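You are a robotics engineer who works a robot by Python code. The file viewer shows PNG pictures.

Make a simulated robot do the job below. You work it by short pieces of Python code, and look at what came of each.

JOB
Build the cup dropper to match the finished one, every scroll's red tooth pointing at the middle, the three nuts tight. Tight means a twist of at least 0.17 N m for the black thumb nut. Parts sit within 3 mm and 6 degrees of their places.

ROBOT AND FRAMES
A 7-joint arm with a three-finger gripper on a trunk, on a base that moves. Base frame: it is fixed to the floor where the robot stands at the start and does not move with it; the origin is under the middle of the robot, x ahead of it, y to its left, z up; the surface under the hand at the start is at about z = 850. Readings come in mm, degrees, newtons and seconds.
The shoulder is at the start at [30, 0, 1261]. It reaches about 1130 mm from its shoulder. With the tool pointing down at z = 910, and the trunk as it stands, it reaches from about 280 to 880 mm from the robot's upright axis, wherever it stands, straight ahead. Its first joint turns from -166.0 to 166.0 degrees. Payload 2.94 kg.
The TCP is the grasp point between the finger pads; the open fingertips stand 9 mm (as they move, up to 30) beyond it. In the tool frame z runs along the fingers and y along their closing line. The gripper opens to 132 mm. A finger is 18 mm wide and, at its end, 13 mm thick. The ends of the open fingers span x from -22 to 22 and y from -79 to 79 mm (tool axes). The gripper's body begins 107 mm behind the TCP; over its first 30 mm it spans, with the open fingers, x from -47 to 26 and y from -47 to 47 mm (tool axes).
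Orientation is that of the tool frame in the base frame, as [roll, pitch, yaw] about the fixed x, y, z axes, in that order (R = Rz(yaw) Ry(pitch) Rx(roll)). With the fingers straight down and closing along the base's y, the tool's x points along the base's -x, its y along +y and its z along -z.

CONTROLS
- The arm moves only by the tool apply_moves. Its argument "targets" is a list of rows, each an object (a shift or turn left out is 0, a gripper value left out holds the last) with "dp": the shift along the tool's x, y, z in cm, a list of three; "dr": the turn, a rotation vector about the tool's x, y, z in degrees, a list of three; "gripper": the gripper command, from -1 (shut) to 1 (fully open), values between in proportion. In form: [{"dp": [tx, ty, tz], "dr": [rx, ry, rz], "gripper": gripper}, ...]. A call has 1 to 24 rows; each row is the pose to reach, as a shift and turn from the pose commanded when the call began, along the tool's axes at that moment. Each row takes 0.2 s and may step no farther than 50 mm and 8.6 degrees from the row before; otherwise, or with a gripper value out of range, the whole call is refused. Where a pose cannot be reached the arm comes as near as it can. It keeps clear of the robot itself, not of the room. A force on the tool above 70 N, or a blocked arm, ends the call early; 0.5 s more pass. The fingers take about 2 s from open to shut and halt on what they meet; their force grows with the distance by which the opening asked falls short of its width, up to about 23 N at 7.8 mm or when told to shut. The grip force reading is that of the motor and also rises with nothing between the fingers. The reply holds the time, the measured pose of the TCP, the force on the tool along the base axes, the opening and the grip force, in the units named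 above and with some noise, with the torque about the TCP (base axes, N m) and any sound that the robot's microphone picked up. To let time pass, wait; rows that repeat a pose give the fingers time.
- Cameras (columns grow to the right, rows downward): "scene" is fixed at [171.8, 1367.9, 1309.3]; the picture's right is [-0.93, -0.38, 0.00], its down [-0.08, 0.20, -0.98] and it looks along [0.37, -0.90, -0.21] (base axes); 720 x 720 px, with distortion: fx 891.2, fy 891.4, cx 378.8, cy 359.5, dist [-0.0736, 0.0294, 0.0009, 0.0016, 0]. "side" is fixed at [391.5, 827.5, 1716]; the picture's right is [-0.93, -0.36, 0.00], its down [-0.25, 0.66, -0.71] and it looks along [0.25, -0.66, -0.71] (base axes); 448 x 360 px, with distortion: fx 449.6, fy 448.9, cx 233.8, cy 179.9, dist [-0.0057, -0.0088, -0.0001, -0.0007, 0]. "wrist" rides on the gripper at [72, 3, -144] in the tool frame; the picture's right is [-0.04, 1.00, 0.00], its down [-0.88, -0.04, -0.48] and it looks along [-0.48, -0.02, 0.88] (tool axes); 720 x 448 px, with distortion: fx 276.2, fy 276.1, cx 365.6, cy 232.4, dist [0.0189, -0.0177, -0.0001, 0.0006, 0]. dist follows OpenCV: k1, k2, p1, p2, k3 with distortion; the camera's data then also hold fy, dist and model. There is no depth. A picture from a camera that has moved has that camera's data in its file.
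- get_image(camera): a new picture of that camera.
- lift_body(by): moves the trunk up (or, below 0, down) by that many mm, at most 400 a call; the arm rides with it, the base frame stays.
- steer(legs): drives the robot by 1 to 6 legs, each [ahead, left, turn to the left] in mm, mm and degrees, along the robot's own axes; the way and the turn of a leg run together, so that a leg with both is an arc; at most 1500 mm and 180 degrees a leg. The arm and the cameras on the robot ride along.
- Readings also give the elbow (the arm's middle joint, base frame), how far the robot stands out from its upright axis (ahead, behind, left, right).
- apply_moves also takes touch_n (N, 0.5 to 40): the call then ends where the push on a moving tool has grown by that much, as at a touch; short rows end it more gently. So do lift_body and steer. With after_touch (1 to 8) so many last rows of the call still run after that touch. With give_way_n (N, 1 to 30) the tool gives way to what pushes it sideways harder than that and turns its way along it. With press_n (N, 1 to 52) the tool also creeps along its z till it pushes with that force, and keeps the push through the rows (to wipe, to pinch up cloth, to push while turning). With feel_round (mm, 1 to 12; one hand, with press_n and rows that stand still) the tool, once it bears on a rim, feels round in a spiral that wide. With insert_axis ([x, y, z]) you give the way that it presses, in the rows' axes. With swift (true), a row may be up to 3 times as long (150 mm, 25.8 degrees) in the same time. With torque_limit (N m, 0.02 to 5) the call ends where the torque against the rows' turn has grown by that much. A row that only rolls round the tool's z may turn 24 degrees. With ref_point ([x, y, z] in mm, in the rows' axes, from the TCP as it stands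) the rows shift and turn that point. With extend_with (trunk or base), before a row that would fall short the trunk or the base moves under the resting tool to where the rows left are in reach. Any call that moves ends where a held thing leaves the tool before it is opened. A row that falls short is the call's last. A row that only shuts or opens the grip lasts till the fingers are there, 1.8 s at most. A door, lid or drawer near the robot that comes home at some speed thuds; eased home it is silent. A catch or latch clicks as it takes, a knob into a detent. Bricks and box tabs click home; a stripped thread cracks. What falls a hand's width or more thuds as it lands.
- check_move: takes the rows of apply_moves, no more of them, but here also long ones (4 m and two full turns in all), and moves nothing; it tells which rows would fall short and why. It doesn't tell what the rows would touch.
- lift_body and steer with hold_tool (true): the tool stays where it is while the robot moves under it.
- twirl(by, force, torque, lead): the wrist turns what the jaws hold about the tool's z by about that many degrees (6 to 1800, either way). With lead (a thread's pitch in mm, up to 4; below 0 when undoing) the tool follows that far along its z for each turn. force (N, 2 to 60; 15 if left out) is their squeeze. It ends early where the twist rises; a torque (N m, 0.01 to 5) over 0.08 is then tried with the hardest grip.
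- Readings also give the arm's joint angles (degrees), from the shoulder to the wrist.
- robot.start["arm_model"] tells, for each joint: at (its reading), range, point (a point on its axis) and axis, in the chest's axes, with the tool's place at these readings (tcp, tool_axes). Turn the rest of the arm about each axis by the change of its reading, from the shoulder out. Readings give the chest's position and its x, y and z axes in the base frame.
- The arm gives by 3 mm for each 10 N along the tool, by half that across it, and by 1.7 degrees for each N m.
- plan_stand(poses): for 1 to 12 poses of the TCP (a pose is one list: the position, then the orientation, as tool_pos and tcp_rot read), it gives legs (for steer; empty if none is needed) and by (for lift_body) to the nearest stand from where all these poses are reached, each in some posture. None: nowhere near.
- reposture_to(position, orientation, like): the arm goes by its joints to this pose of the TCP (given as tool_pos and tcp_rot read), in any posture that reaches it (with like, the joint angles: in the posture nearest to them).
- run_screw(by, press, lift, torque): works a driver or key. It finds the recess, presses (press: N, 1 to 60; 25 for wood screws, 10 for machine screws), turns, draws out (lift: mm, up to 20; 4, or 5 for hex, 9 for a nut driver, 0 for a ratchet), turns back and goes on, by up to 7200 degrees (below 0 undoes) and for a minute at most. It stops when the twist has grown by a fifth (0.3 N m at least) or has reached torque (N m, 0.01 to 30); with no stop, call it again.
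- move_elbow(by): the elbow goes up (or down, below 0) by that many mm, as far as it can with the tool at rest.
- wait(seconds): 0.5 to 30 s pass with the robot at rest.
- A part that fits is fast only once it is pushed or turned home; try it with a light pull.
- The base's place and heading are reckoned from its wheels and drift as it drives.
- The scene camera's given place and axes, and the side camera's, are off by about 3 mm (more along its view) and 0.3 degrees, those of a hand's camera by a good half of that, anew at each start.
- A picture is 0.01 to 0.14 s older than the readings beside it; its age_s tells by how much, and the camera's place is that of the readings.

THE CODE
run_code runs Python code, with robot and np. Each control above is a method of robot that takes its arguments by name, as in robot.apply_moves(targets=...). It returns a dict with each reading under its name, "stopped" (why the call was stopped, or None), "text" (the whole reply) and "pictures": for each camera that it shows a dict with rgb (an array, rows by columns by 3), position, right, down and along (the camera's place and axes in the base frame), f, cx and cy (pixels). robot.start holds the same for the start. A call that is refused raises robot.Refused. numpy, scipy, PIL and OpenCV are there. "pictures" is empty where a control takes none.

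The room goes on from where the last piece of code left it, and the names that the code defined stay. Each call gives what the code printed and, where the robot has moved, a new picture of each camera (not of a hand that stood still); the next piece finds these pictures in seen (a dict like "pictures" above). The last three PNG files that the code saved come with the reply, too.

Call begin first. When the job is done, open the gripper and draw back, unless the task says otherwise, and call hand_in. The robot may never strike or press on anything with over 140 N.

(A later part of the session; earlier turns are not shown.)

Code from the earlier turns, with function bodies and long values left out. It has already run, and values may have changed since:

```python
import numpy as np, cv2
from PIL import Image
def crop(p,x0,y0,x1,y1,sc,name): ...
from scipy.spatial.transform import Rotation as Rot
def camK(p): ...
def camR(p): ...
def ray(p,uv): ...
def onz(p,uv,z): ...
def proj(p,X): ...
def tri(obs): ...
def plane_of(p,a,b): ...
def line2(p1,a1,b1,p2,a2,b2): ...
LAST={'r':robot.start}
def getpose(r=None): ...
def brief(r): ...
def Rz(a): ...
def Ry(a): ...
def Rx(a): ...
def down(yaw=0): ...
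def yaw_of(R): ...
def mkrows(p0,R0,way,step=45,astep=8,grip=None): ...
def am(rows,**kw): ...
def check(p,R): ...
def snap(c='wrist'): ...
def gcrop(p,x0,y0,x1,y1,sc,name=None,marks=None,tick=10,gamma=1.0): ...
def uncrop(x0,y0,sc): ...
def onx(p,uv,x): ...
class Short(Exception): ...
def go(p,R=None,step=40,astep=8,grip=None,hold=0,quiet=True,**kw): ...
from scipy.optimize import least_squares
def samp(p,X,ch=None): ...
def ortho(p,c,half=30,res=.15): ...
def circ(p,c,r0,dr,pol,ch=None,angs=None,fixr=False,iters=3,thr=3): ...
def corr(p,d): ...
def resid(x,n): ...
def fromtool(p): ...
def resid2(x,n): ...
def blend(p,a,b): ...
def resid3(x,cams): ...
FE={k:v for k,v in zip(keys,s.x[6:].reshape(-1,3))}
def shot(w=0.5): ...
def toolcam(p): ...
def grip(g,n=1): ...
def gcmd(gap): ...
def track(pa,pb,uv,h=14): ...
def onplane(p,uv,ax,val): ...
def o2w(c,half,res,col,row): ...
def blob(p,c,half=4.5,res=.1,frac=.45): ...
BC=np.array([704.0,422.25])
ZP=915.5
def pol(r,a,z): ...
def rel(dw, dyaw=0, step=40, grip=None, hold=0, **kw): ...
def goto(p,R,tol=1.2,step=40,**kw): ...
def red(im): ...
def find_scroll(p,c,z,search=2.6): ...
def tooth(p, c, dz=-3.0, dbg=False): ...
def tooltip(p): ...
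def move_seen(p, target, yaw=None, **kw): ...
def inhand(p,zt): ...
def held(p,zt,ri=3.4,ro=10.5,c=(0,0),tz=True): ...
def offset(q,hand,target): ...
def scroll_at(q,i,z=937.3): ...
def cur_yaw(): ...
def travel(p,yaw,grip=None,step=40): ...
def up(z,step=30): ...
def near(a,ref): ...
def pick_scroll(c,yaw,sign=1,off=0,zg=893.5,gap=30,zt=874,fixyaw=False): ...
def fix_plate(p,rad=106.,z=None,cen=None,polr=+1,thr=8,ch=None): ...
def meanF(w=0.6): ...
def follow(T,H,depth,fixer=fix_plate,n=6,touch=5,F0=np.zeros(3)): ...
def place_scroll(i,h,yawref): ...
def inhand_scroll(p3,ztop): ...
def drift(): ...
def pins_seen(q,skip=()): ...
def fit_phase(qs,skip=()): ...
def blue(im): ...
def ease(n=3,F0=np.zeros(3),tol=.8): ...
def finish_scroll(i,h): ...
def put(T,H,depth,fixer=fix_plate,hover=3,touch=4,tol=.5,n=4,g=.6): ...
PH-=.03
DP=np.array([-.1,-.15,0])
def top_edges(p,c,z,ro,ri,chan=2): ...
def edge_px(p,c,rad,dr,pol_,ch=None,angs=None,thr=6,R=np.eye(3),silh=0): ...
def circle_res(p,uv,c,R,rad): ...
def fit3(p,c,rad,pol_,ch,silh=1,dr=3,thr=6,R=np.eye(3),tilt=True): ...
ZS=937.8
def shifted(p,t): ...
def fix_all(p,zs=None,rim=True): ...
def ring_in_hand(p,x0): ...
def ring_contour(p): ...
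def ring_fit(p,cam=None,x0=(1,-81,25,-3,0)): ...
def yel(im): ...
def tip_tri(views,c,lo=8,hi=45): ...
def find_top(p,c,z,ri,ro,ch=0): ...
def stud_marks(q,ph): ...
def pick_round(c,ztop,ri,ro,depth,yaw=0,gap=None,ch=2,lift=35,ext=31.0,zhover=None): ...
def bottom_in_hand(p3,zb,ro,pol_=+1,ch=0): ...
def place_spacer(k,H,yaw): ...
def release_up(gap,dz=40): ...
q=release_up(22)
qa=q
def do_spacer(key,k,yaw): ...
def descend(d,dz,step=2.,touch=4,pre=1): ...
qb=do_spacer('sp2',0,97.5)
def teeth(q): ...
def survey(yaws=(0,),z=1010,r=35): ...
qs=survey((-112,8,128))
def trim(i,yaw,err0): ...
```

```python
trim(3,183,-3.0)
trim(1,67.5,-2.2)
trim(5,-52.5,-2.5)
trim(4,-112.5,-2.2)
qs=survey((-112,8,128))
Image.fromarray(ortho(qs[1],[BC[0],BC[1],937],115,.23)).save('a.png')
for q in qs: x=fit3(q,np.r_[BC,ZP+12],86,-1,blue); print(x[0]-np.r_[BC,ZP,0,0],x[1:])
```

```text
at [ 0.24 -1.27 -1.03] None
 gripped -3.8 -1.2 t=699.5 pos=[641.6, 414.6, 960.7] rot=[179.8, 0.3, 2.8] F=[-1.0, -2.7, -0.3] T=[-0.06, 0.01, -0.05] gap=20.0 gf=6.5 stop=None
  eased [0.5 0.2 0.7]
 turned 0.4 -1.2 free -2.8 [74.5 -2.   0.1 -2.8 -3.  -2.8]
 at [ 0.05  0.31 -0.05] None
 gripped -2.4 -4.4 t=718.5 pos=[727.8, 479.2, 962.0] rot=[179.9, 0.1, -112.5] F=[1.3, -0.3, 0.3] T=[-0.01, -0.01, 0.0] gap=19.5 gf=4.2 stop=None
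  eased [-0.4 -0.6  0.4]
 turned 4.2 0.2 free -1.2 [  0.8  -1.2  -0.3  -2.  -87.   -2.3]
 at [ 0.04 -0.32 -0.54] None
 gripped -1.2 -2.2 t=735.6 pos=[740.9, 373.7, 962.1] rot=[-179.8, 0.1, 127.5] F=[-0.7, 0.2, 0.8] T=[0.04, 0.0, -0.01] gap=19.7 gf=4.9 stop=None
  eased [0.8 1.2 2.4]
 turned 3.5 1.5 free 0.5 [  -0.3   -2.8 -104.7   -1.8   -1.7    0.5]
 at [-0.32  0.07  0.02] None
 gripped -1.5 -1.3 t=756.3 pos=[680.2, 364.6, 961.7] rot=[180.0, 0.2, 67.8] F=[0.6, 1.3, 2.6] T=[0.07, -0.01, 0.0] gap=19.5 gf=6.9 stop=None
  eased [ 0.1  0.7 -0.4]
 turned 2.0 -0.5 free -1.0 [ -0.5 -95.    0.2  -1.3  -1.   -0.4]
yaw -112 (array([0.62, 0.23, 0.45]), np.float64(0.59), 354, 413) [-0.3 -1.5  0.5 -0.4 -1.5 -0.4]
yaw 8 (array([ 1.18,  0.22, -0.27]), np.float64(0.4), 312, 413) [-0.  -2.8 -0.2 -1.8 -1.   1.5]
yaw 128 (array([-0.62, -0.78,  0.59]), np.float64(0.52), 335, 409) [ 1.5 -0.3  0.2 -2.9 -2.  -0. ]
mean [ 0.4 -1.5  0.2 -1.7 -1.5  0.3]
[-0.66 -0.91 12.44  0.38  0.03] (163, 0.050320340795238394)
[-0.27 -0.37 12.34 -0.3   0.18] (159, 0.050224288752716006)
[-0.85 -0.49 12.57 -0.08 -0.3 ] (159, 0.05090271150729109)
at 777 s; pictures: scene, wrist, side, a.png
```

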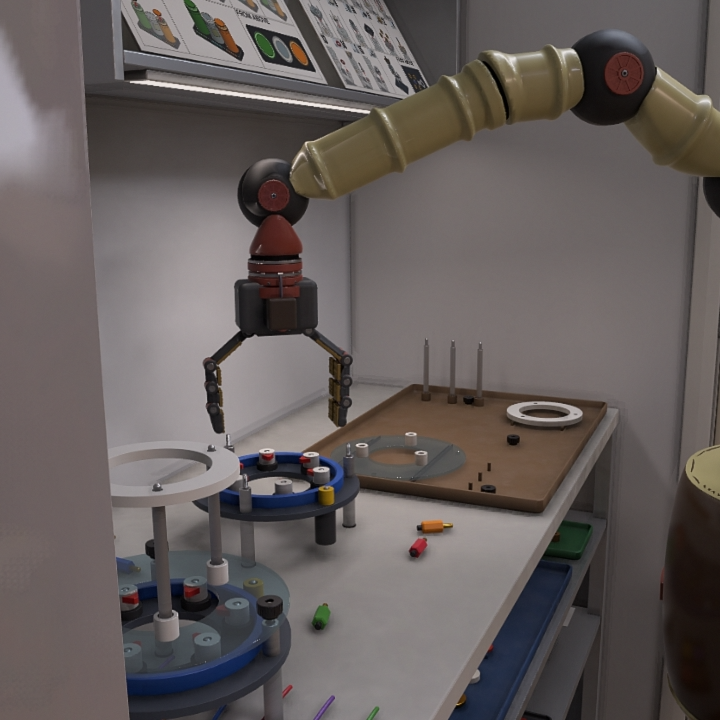

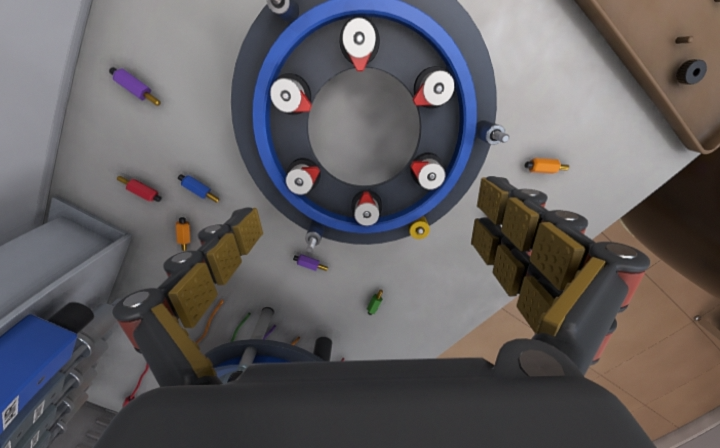

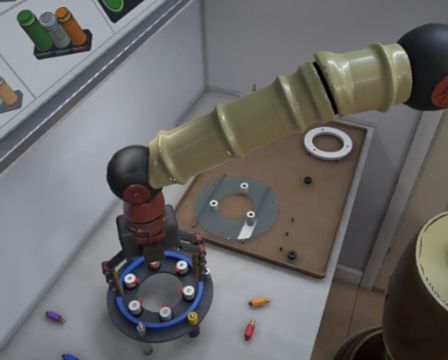

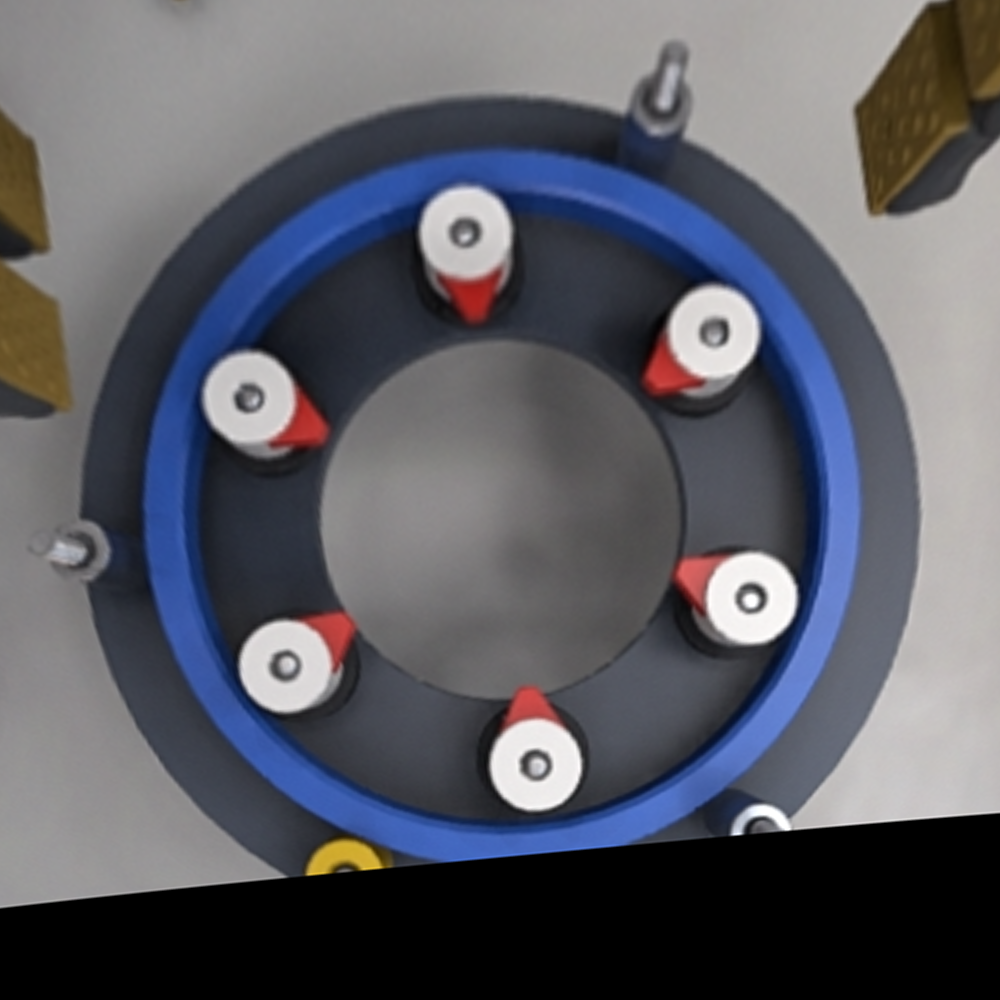

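```python
CV=[]
CC=np.array([654.7,108.7])
up(1015)
for y,r_ in ((119,15),(0,15),(-110,15)):
    c=np.r_[CC,935]+Rz(y)@np.array([r_,0,0])
    if not CV: travel([c[0],c[1],1000],y)
    travel(c,y); CV.append(shot())
go([c[0],c[1],980],down(-110)); travel([600,70,980],119)
SO=[]
for k in ('so1','so2','so3'):
    obs=[]
    for p in CV:
        f=find_top(p,FE[k],879,5.3,9.7,2)
        if f[5]>.7: obs.append((p,proj(p,f[1])))
    X,e=tri(obs); SO.append(X); print(k,X,e)
SO=np.array(SO); cc=SO.mean(0); d=SO-cc; print(cc,np.hypot(d[:,0],d[:,1]),np.degrees(np.arctan2(d[:,1],d[:,0])))
Image.fromarray(np.hstack([ortho(p,[cc[0],cc[1],863],115,.33) for p in CV[:2]])).save('a.png')
a0=np.degrees(np.arctan2(d[0,1],d[0,0]))+60
Image.fromarray(np.vstack([np.hstack([ortho(p,[cc[0]+96*np.cos(np.radians(a0+120*k)),cc[1]+96*np.sin(np.radians(a0+120*k)),863],14,.1) for k in range(3)]) for p in CV])).save('b.png')
gcrop(snap('scene'),320,420,480,500,8,'c.png')
```

```text
so1 [606.17 137.56 879.63] [0.77, 0.5, 0.68]
so2 [653.64  51.16 879.78] [0.77, 0.41, 0.73]
so3 [704.84 135.5  879.58] [0.76, 0.45, 0.69]
[654.88 108.07 879.66] [56.94 56.93 56.99] [148.81 -91.25  28.76]
at 798 s; pictures: scene, wrist, side, a.png, b.png, c.png
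```

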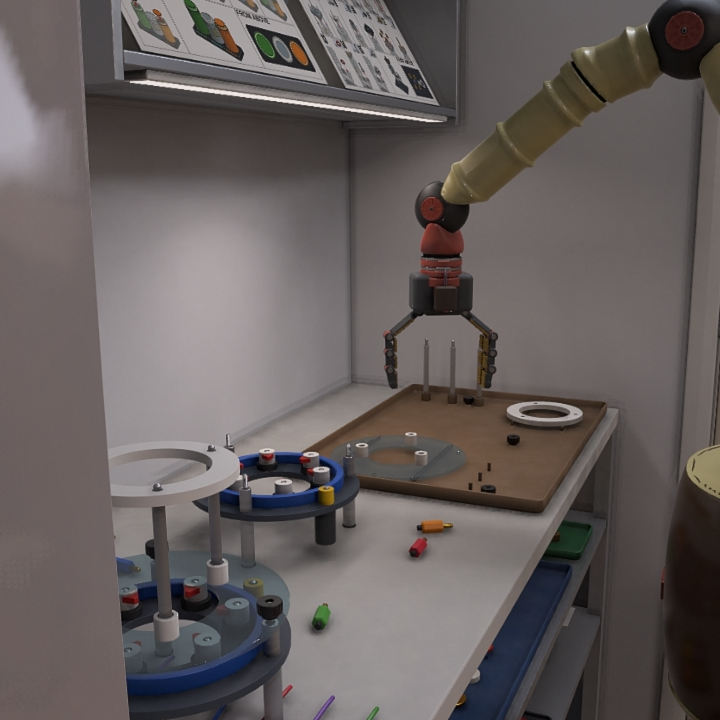

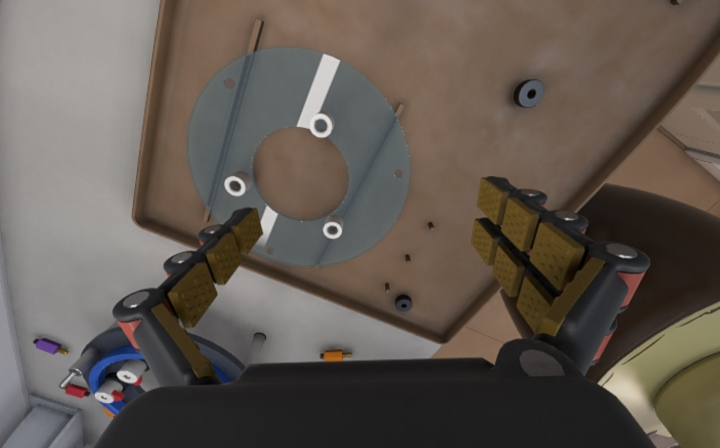

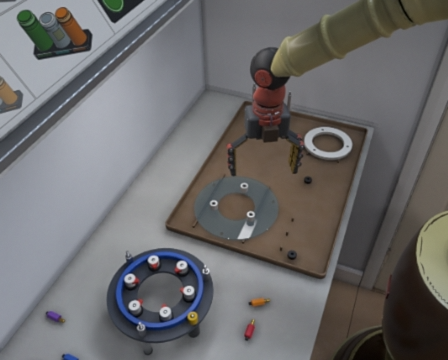

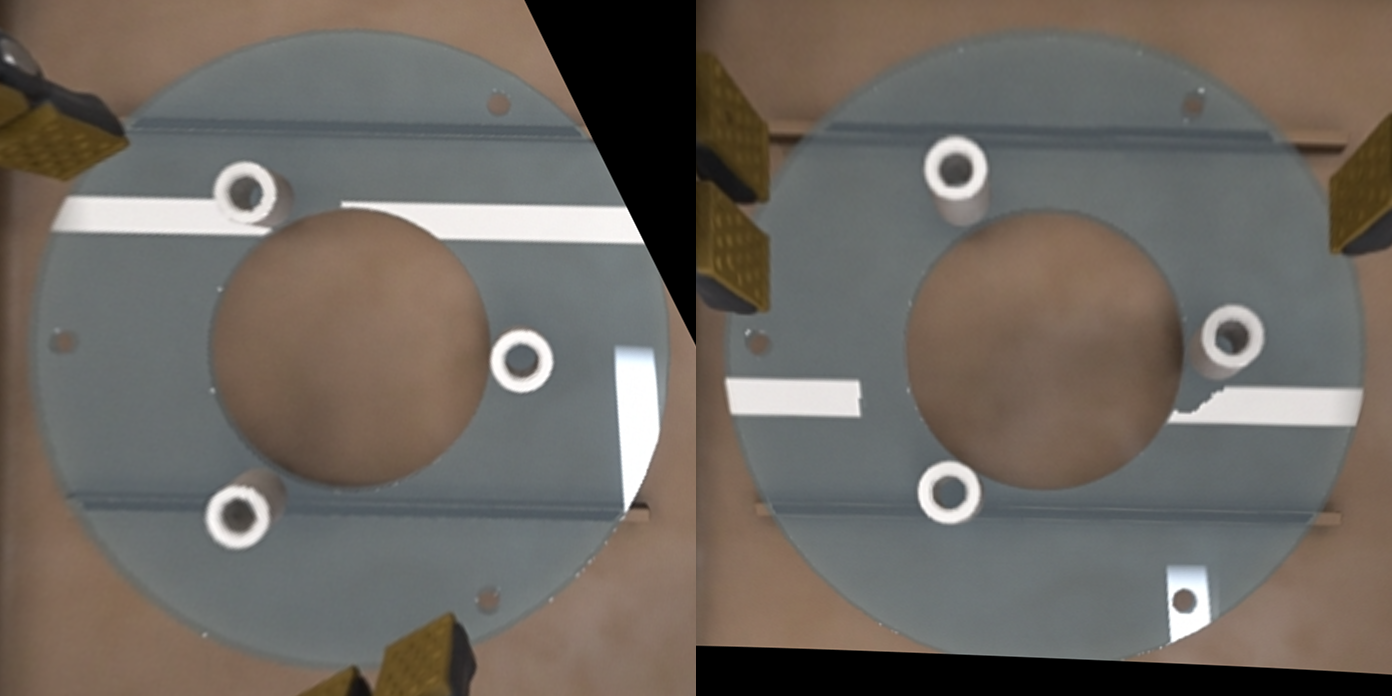

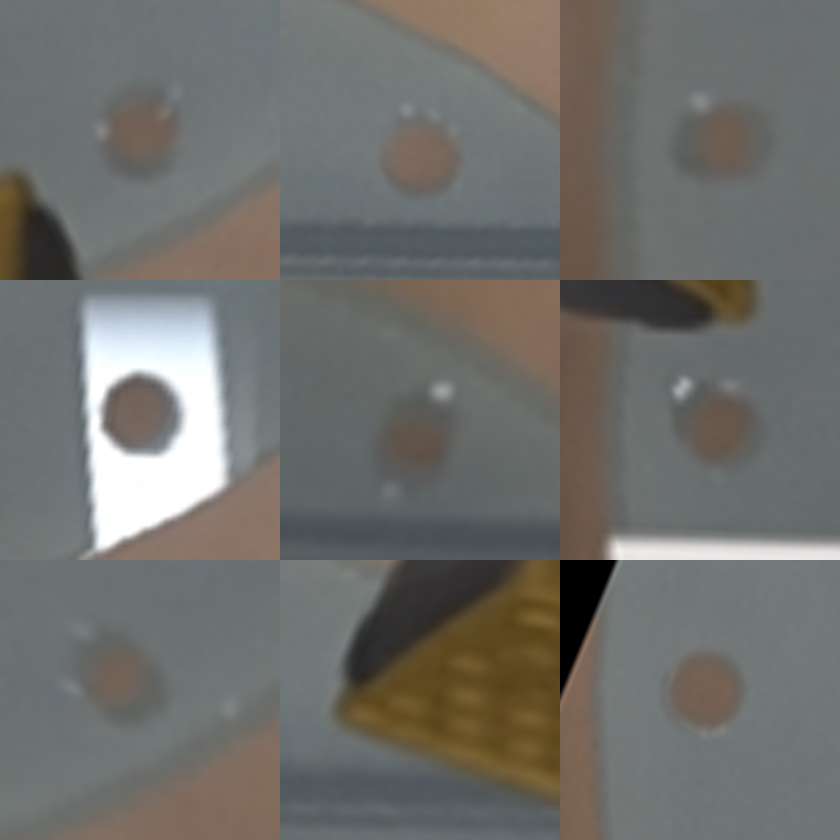

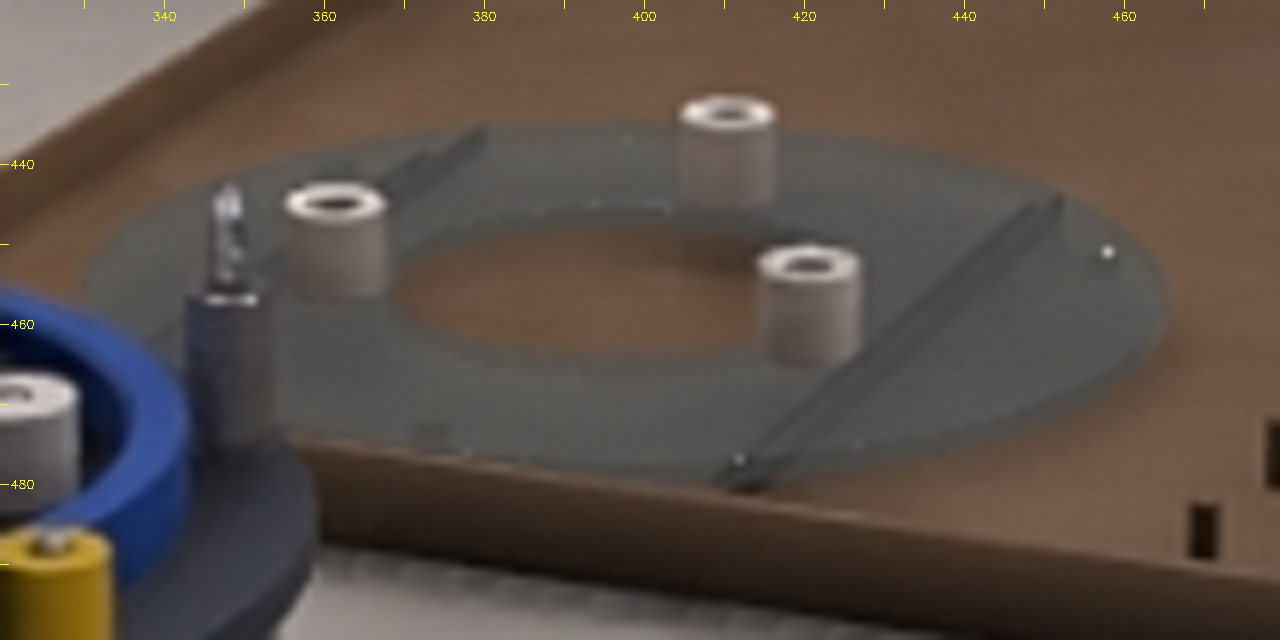

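```python
def rb_(im): return im[...,0]-im[...,2]
for z in (858,860,862,864):
    print(z,np.array([np.r_[circ(p,[cc[0],cc[1],z],105.5,3,+1,ch=rb_,thr=3)[:2][1],circ(p,[cc[0],cc[1],z],46.7,3,-1,ch=rb_,thr=3)[:2][1],circ(p,[cc[0],cc[1],z],105.5,3,+1,ch=rb_,thr=3)[0][:2]] for p in CV]).ravel())
yC=118.77; u=np.array([np.cos(np.radians(yC+90)),np.sin(np.radians(yC+90))])
GP=cc[:2]+75.8*u
travel([GP[0],GP[1],950],yC,grip=gcmd(73)); goto([GP[0],GP[1],918],down(yC))
def sockets(p,c,a0,z):
    out=[]
    for k in range(3):
        s_=np.array([c[0]+57*np.cos(np.radians(a0+120*k)),c[1]+57*np.sin(np.radians(a0+120*k)),z])
        f=find_top(p,s_,z,5.3,9.7,2); out.append(np.r_[f[1]-s_,f[3],f[5]])
    return np.array(out)
p=shot(); S=sockets(p,cc,148.77,879.6); print(S,tooltip(p),GP)
sh=S[S[:,4]>.7,:2].mean(0)
r=move_seen(p,[GP[0]+sh[0],GP[1]+sh[1],884.8],step=3,touch_n=4); print(brief(r))
p1=shot(); print(sockets(p1,cc,148.77,879.6),tooltip(p1))
gcrop(p1,60,10,480,350,3,'a.png')
```

```text
858 [108.45  46.79 653.53 108.83 108.39  46.78 655.98 107.69 108.42  46.73 655.26 107.52]
860 [107.47  46.37 653.78 108.36 107.4   46.35 655.44 107.72 107.44  46.31 655.43 108.03]
862 [106.49  45.94 654.02 107.88 106.42  45.93 654.9  107.73 106.45  45.88 655.61 108.52]
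864 [105.51  45.52 654.26 107.4  105.44  45.5  654.37 107.76 105.46  45.46 655.79 109.03]
[[-0.31  1.26  0.    9.46  1.  ]
 [ 0.04  0.89  0.    9.52  1.  ]
 [ 0.18  1.22  0.    9.49  1.  ]] [588.78  70.11 917.52] [588.44  71.59]
t=802.8 pos=[588.9, 72.9, 883.0] rot=[-179.8, 0.0, -61.1] F=[-0.5, -0.9, -0.1] T=[0.0, -0.01, -0.01] gap=73.3 gf=0.0 stop=None
[[0.39 0.13 0.   9.47 0.97]
 [0.38 0.29 0.   9.41 1.  ]
 [0.15 0.12 0.   9.46 1.  ]] [588.05  73.26 883.69]
at 803 s; pictures: scene, wrist, side, a.png
```

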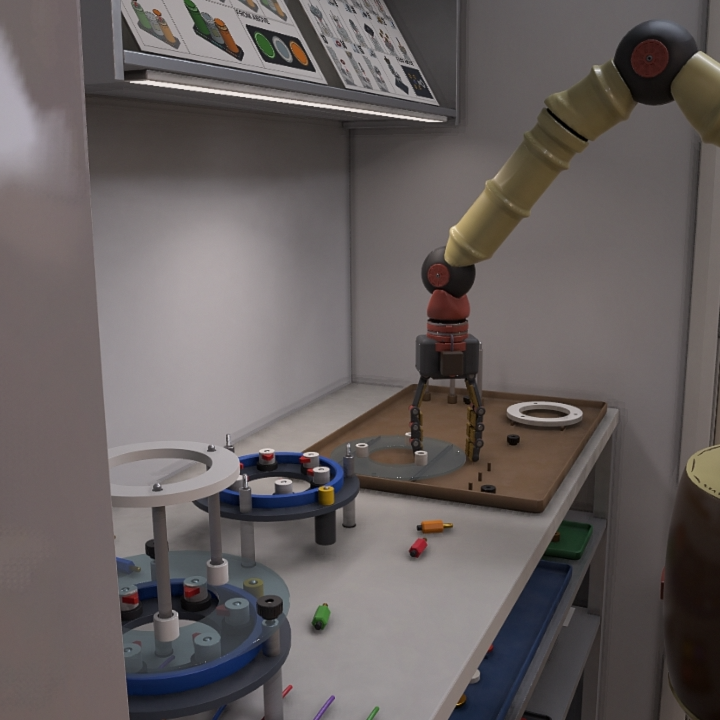

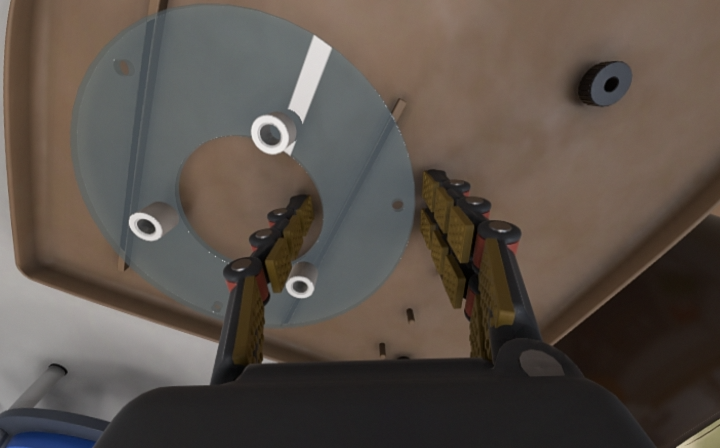

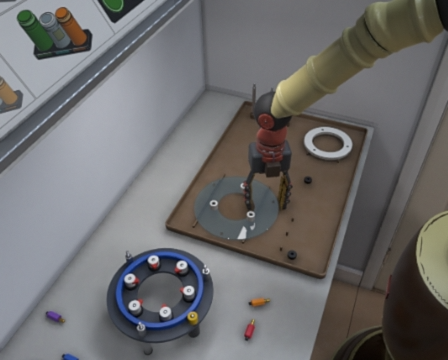

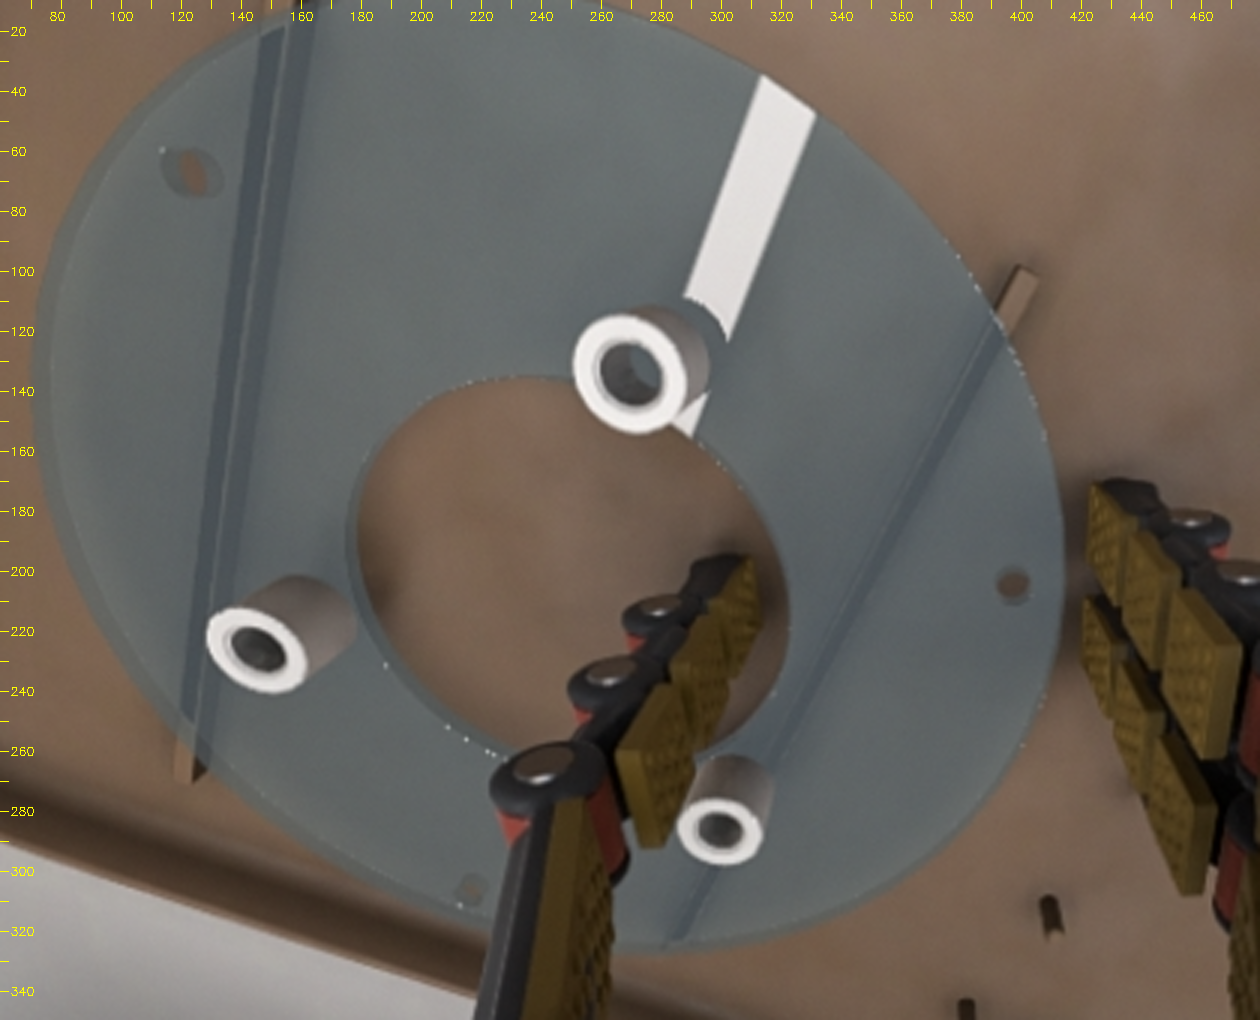

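```python
def smooth(p,yaw=None,vmax=22,R=None,**kw):
    # one call with a soft start and end
    p0,R0=getpose(); Rt=R if R is not None else (R0 if yaw is None else down(yaw)); p=np.array(p,float)
    rv=Rot.from_matrix(R0.T@Rt).as_rotvec(); L=np.linalg.norm(p-p0)
    n=int(np.clip(max(np.ceil(1.57*L/vmax),np.ceil(1.57*np.degrees(np.linalg.norm(rv))/5)),6,24))
    s=(1-np.cos(np.pi*np.arange(1,n+1)/n))/2
    rows=[{'dp':[float(v) for v in R0.T@(p-p0)*k/10],'dr':[float(v) for v in np.degrees(rv*k)]} for k in s]
    r=am(rows,**kw)
    if r['stopped']: print(brief(r))
    if not kw and (r['stopped'] or np.linalg.norm(getpose()[0]-p)>8): raise Short(r['text'])
    return r
def cover_in_hand(p,x0):
    # x: centre of the socket tops (3), turn (3); sockets at 30, 150, 270 degrees in the tool frame
    tc=toolcam(p); x=np.array(x0,float)
    loc=[57*np.array([np.cos(np.radians(a)),np.sin(np.radians(a)),0]) for a in (30,150,270)]
    mk=lambda x:Rot.from_rotvec(np.radians(x[3:6])).as_matrix()
    for it in range(3):
        R=mk(x); dr=(3,1.5,1)[it]
        E=[edge_px(tc,x[:3]+R@l,9.5,dr,-1,2,angs=np.arange(0,360,6),thr=12,R=R) for l in loc]
        s=least_squares(lambda x:np.concatenate([circle_res(tc,e,x[:3]+mk(x)@l,mk(x),9.47) for e,l in zip(E,loc) if len(e)]+[(x-x0)*.02]),x,loss='cauchy',f_scale=.2); x=s.x
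    print('  cover',x,[len(e) for e in E],np.median(np.abs(s.fun)).round(2))
    return x
x1=cover_in_hand(p1,[-1.3,-76,4,0,0,0])
rel([.6,-1.1,.8],hold=1)
r=grip(-1,4); p2=shot(); print(brief(LAST['r']),tooltip(p2)); x2=cover_in_hand(p2,[0,-76,5,0,0,0])
p0=getpose()[0]; smooth(p0+[0,0,25],vmax=4); p3=shot(1.5); print(brief(LAST['r'])); x3=cover_in_hand(p3,x2)
gcrop(p3,60,10,480,350,3,'a.png')
```

```text
cover [  1.57 -75.88   4.8   -0.23  -0.2    0.05] [60, 60, 60] 0.06
t=806.1 pos=[589.2, 73.2, 885.5] rot=[-179.9, 0.0, -61.1] F=[-0.7, -0.6, 1.1] T=[-0.04, -0.06, -0.08] gap=60.6 gf=22.4 stop=None [588.72  73.38 885.61]
  cover [  0.39 -76.56   5.95  -0.09  -0.27   0.06] [60, 49, 60] 0.04
t=810.0 pos=[588.7, 71.7, 910.0] rot=[-180.0, -0.1, -61.2] F=[-0.8, 0.9, -2.0] T=[-0.04, 0.09, 0.04] gap=60.6 gf=22.0 stop=None
  cover [  0.4  -76.53   5.88  -0.09  -0.21   0.05] [60, 49, 60] 0.04
at 810 s; pictures: scene, wrist, side, a.png
```

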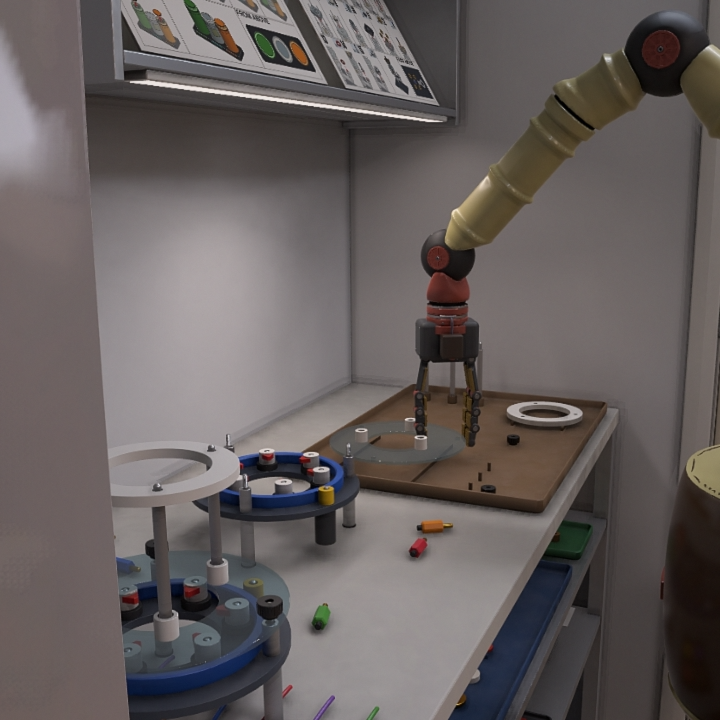

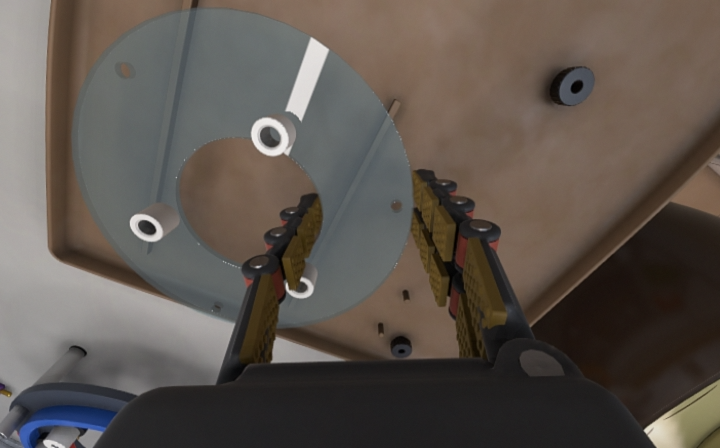

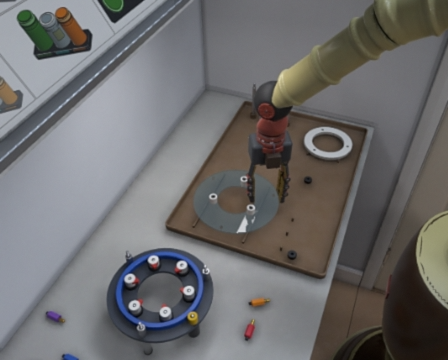

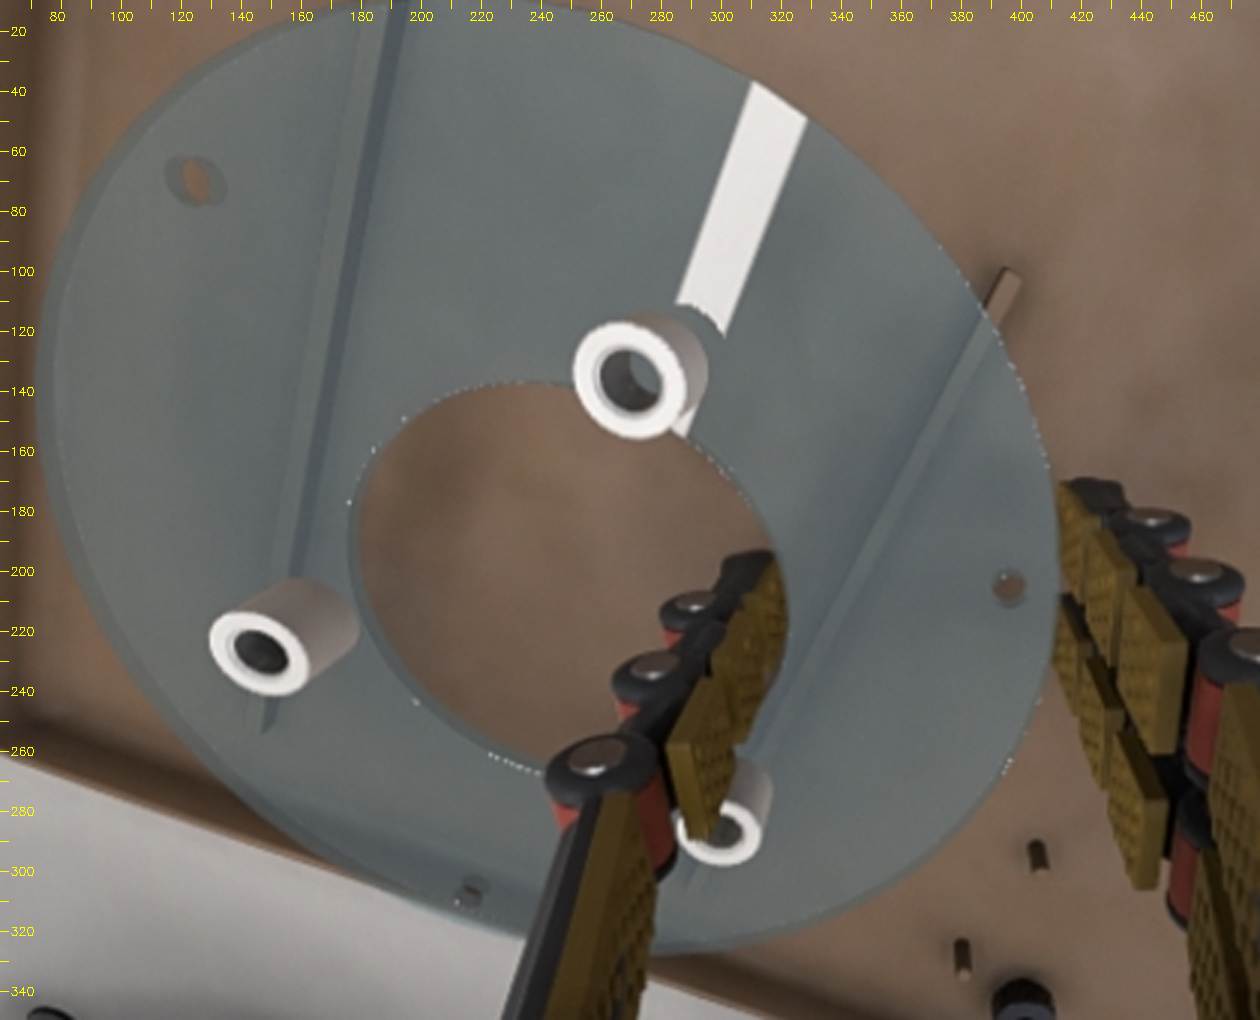

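```python
p0=getpose()[0]; smooth([p0[0],p0[1],1005],vmax=10)
PH+=.25
yP=PH+120; HC=np.array([.4,-76.5,27.4])
TC=np.r_[BC,0]+DP-down(yP)@np.array([HC[0],HC[1],0])
smooth([TC[0],TC[1],1005],yaw=yP,vmax=20)
p=shot(); x4=cover_in_hand(p,x3)
smooth([TC[0],TC[1],992],yaw=yP,vmax=4)
p=shot(); x4=cover_in_hand(p,x4); q=fix_all(p); print(q['fit'],brief(LAST['r']))
def holes_world(q,x,dz=21.5):
    R=Rot.from_rotvec(np.radians(x[3:6])).as_matrix()
    H=[x[:3]+R@np.array([96*np.cos(np.radians(a)),96*np.sin(np.radians(a)),dz]) for a in (90,210,330)]
    return np.array([tooltip(q)+q['tool'][1]@h for h in H])
HW=holes_world(q,x4); ST=np.array([pol(96,PH+90+120*k,959.5)+DP for k in range(3)])
order=[int(np.argmin(np.linalg.norm(ST-h,axis=1))) for h in HW]; print(order); print(ST[order]-HW)
def show_holes(q,x,name='b.png'):
    HW=holes_world(q,x); ims=[]
    for h,k in zip(HW,order):
        uv=proj(q,h); a=np.radians(np.arange(0,360,30))
        ims.append(gcrop(q,round(uv[0])-22,round(uv[1])-22,round(uv[0])+22,round(uv[1])+22,10,gamma=.8,marks=[proj(q,ST[k]),proj(q,h+3.75*np.c_[np.cos(a),np.sin(a),0*a])]))
    Image.fromarray(np.hstack(ims)).save(name)
show_holes(q,x4)
gcrop(q,60,10,480,350,3,'a.png',marks=[proj(q,np.array([pol(106,a,ZP) for a in range(0,360,4)]))]+[proj(q,pol(62,PH+60*i,ZS)) for i in range(6)])
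```

```text
cover [  0.4  -76.52   6.02  -0.04  -0.39   0.01] [60, 47, 60] 0.07
  cover [  0.4  -76.5    6.02  -0.02  -0.4   -0.01] [60, 48, 60] 0.07
(array([ 0.26,  0.45, -0.1 ]), np.float64(0.42), 258, 358) t=820.7 pos=[642.6, 374.0, 991.2] rot=[-180.0, 0.0, -52.2] F=[0.1, 0.9, -2.5] T=[-0.08, 0.09, 0.02] gap=60.6 gf=22.6 stop=None
[1, 0, 2]
[[ 0.52  0.98 -4.46]
 [ 0.58  0.96 -4.99]
 [ 0.53  0.92 -3.83]]
at 821 s; pictures: scene, wrist, side, b.png, a.png
```

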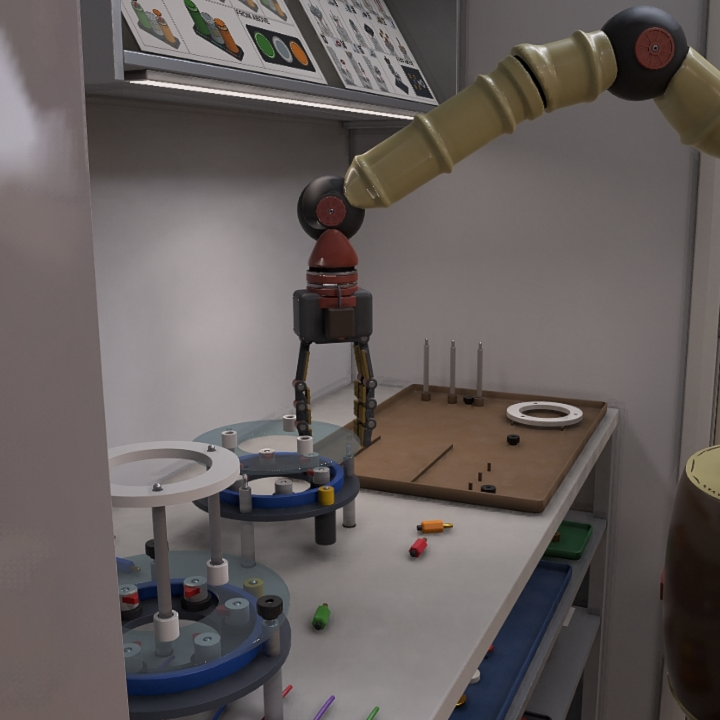

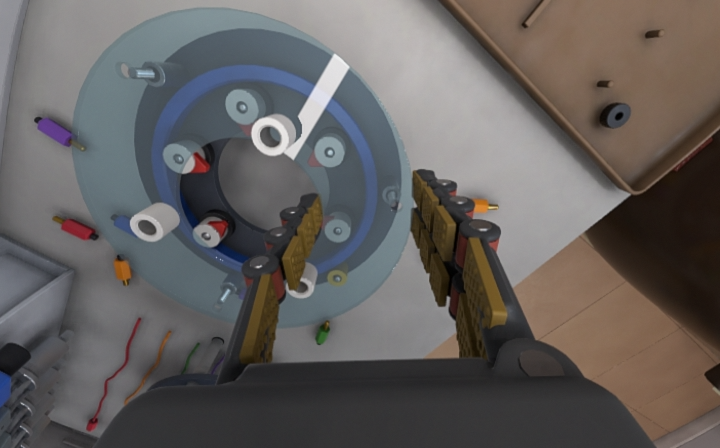

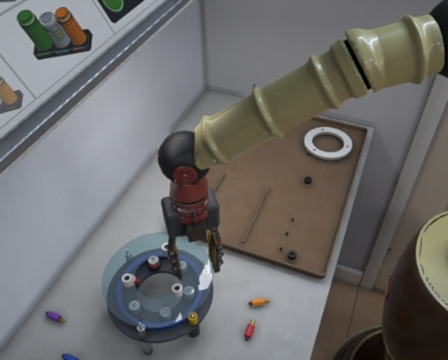

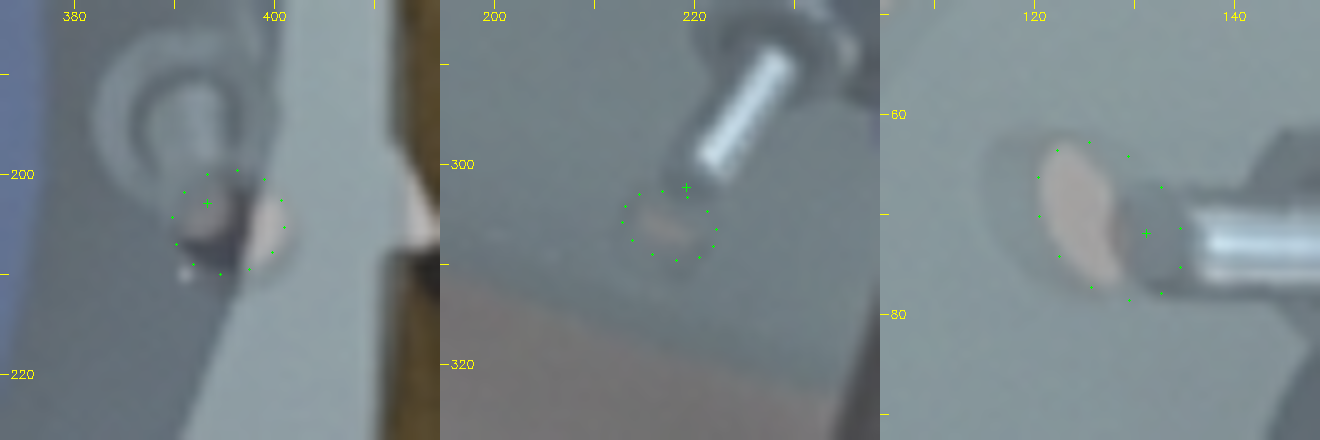

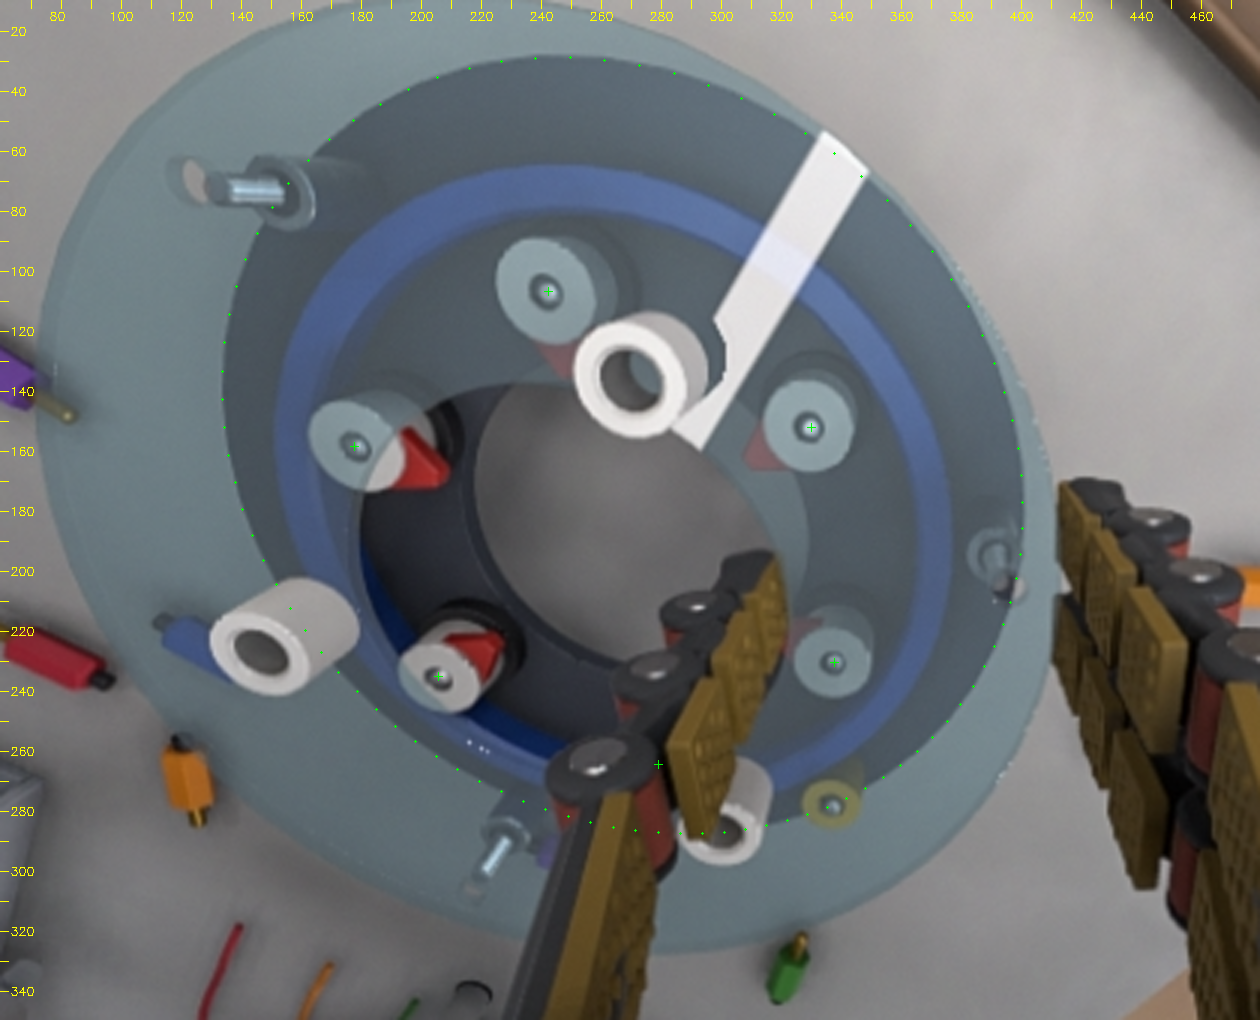

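```python
def cover_err():
    global x4
    p=shot(); x4=cover_in_hand(p,x4); q=fix_all(p); HW=holes_world(q,x4); e=ST[order]-HW
    r_=HW[:,:2]-HW[:,:2].mean(0); ang=np.degrees(np.sum(r_[:,0]*e[:,1]-r_[:,1]*e[:,0])/np.sum(r_**2))
    print('  err',e.mean(0),'turn',round(ang,2),'dz',e[:,2],q['fit'],LAST['r']['wrist_force'],LAST['r']['ft_torque']); return e,ang,q
def cover_move(d,ang,dz=0):
    p0,R0=getpose(); c=p0+R0@HC
    pn=c+np.array([d[0],d[1],dz])+Rz(ang)@(p0-c)
    return am(mkrows(p0,R0,[(pn,Rz(ang)@R0)],step=2)+[])
e,ang,q=cover_err()
cover_move(e.mean(0)*.7,ang*.5,-1.5)
for it in range(3):
    e,ang,q=cover_err()
    if np.abs(e[:,:2]).max()<.6: break
    cover_move(e.mean(0)*.6,ang*.5)
r=descend(e.mean(0)*.5,9,step=.6,touch=3); print(brief(r))
e,ang,q=cover_err(); show_holes(q,x4)
```

```text
cover [  0.4  -76.5    6.02  -0.03  -0.39  -0.01] [60, 48, 60] 0.07
  err [ 0.66  1.29 -4.58] turn -0.02 dz [-4.63 -5.13 -4.  ] (array([0.16, 0.15, 0.05]), np.float64(0.31), 228, 363) [-0.2, -1.4, -1.4] [-0.08, 0.13, 0.0]
  cover [  0.4  -76.48   5.99  -0.04  -0.36  -0.01] [60, 48, 60] 0.07
  err [ 0.4   0.2  -2.99] turn -0.02 dz [-3.05 -3.48 -2.43] (array([ 0.85, -0.34, -0.18]), np.float64(0.29), 245, 370) [-0.4, -0.7, -2.1] [-0.07, 0.12, 0.03]
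t=825.9 pos=[644.1, 374.4, 981.6] rot=[180.0, 0.0, -52.1] F=[0.2, 0.2, -1.7] T=[-0.08, 0.11, 0.0] gap=60.6 gf=22.5 stop=None
  cover [  0.41 -76.49   5.97  -0.06  -0.36  -0.  ] [60, 48, 60] 0.07
  err [-0.64  0.41  5.21] turn -0.11 dz [5.12 4.74 5.78] (array([0.18, 0.2 , 0.05]), np.float64(0.36), 259, 365) [0.9, -0.2, -1.9] [-0.08, 0.12, -0.01]
at 826 s; pictures: scene, wrist, side, b.png
```

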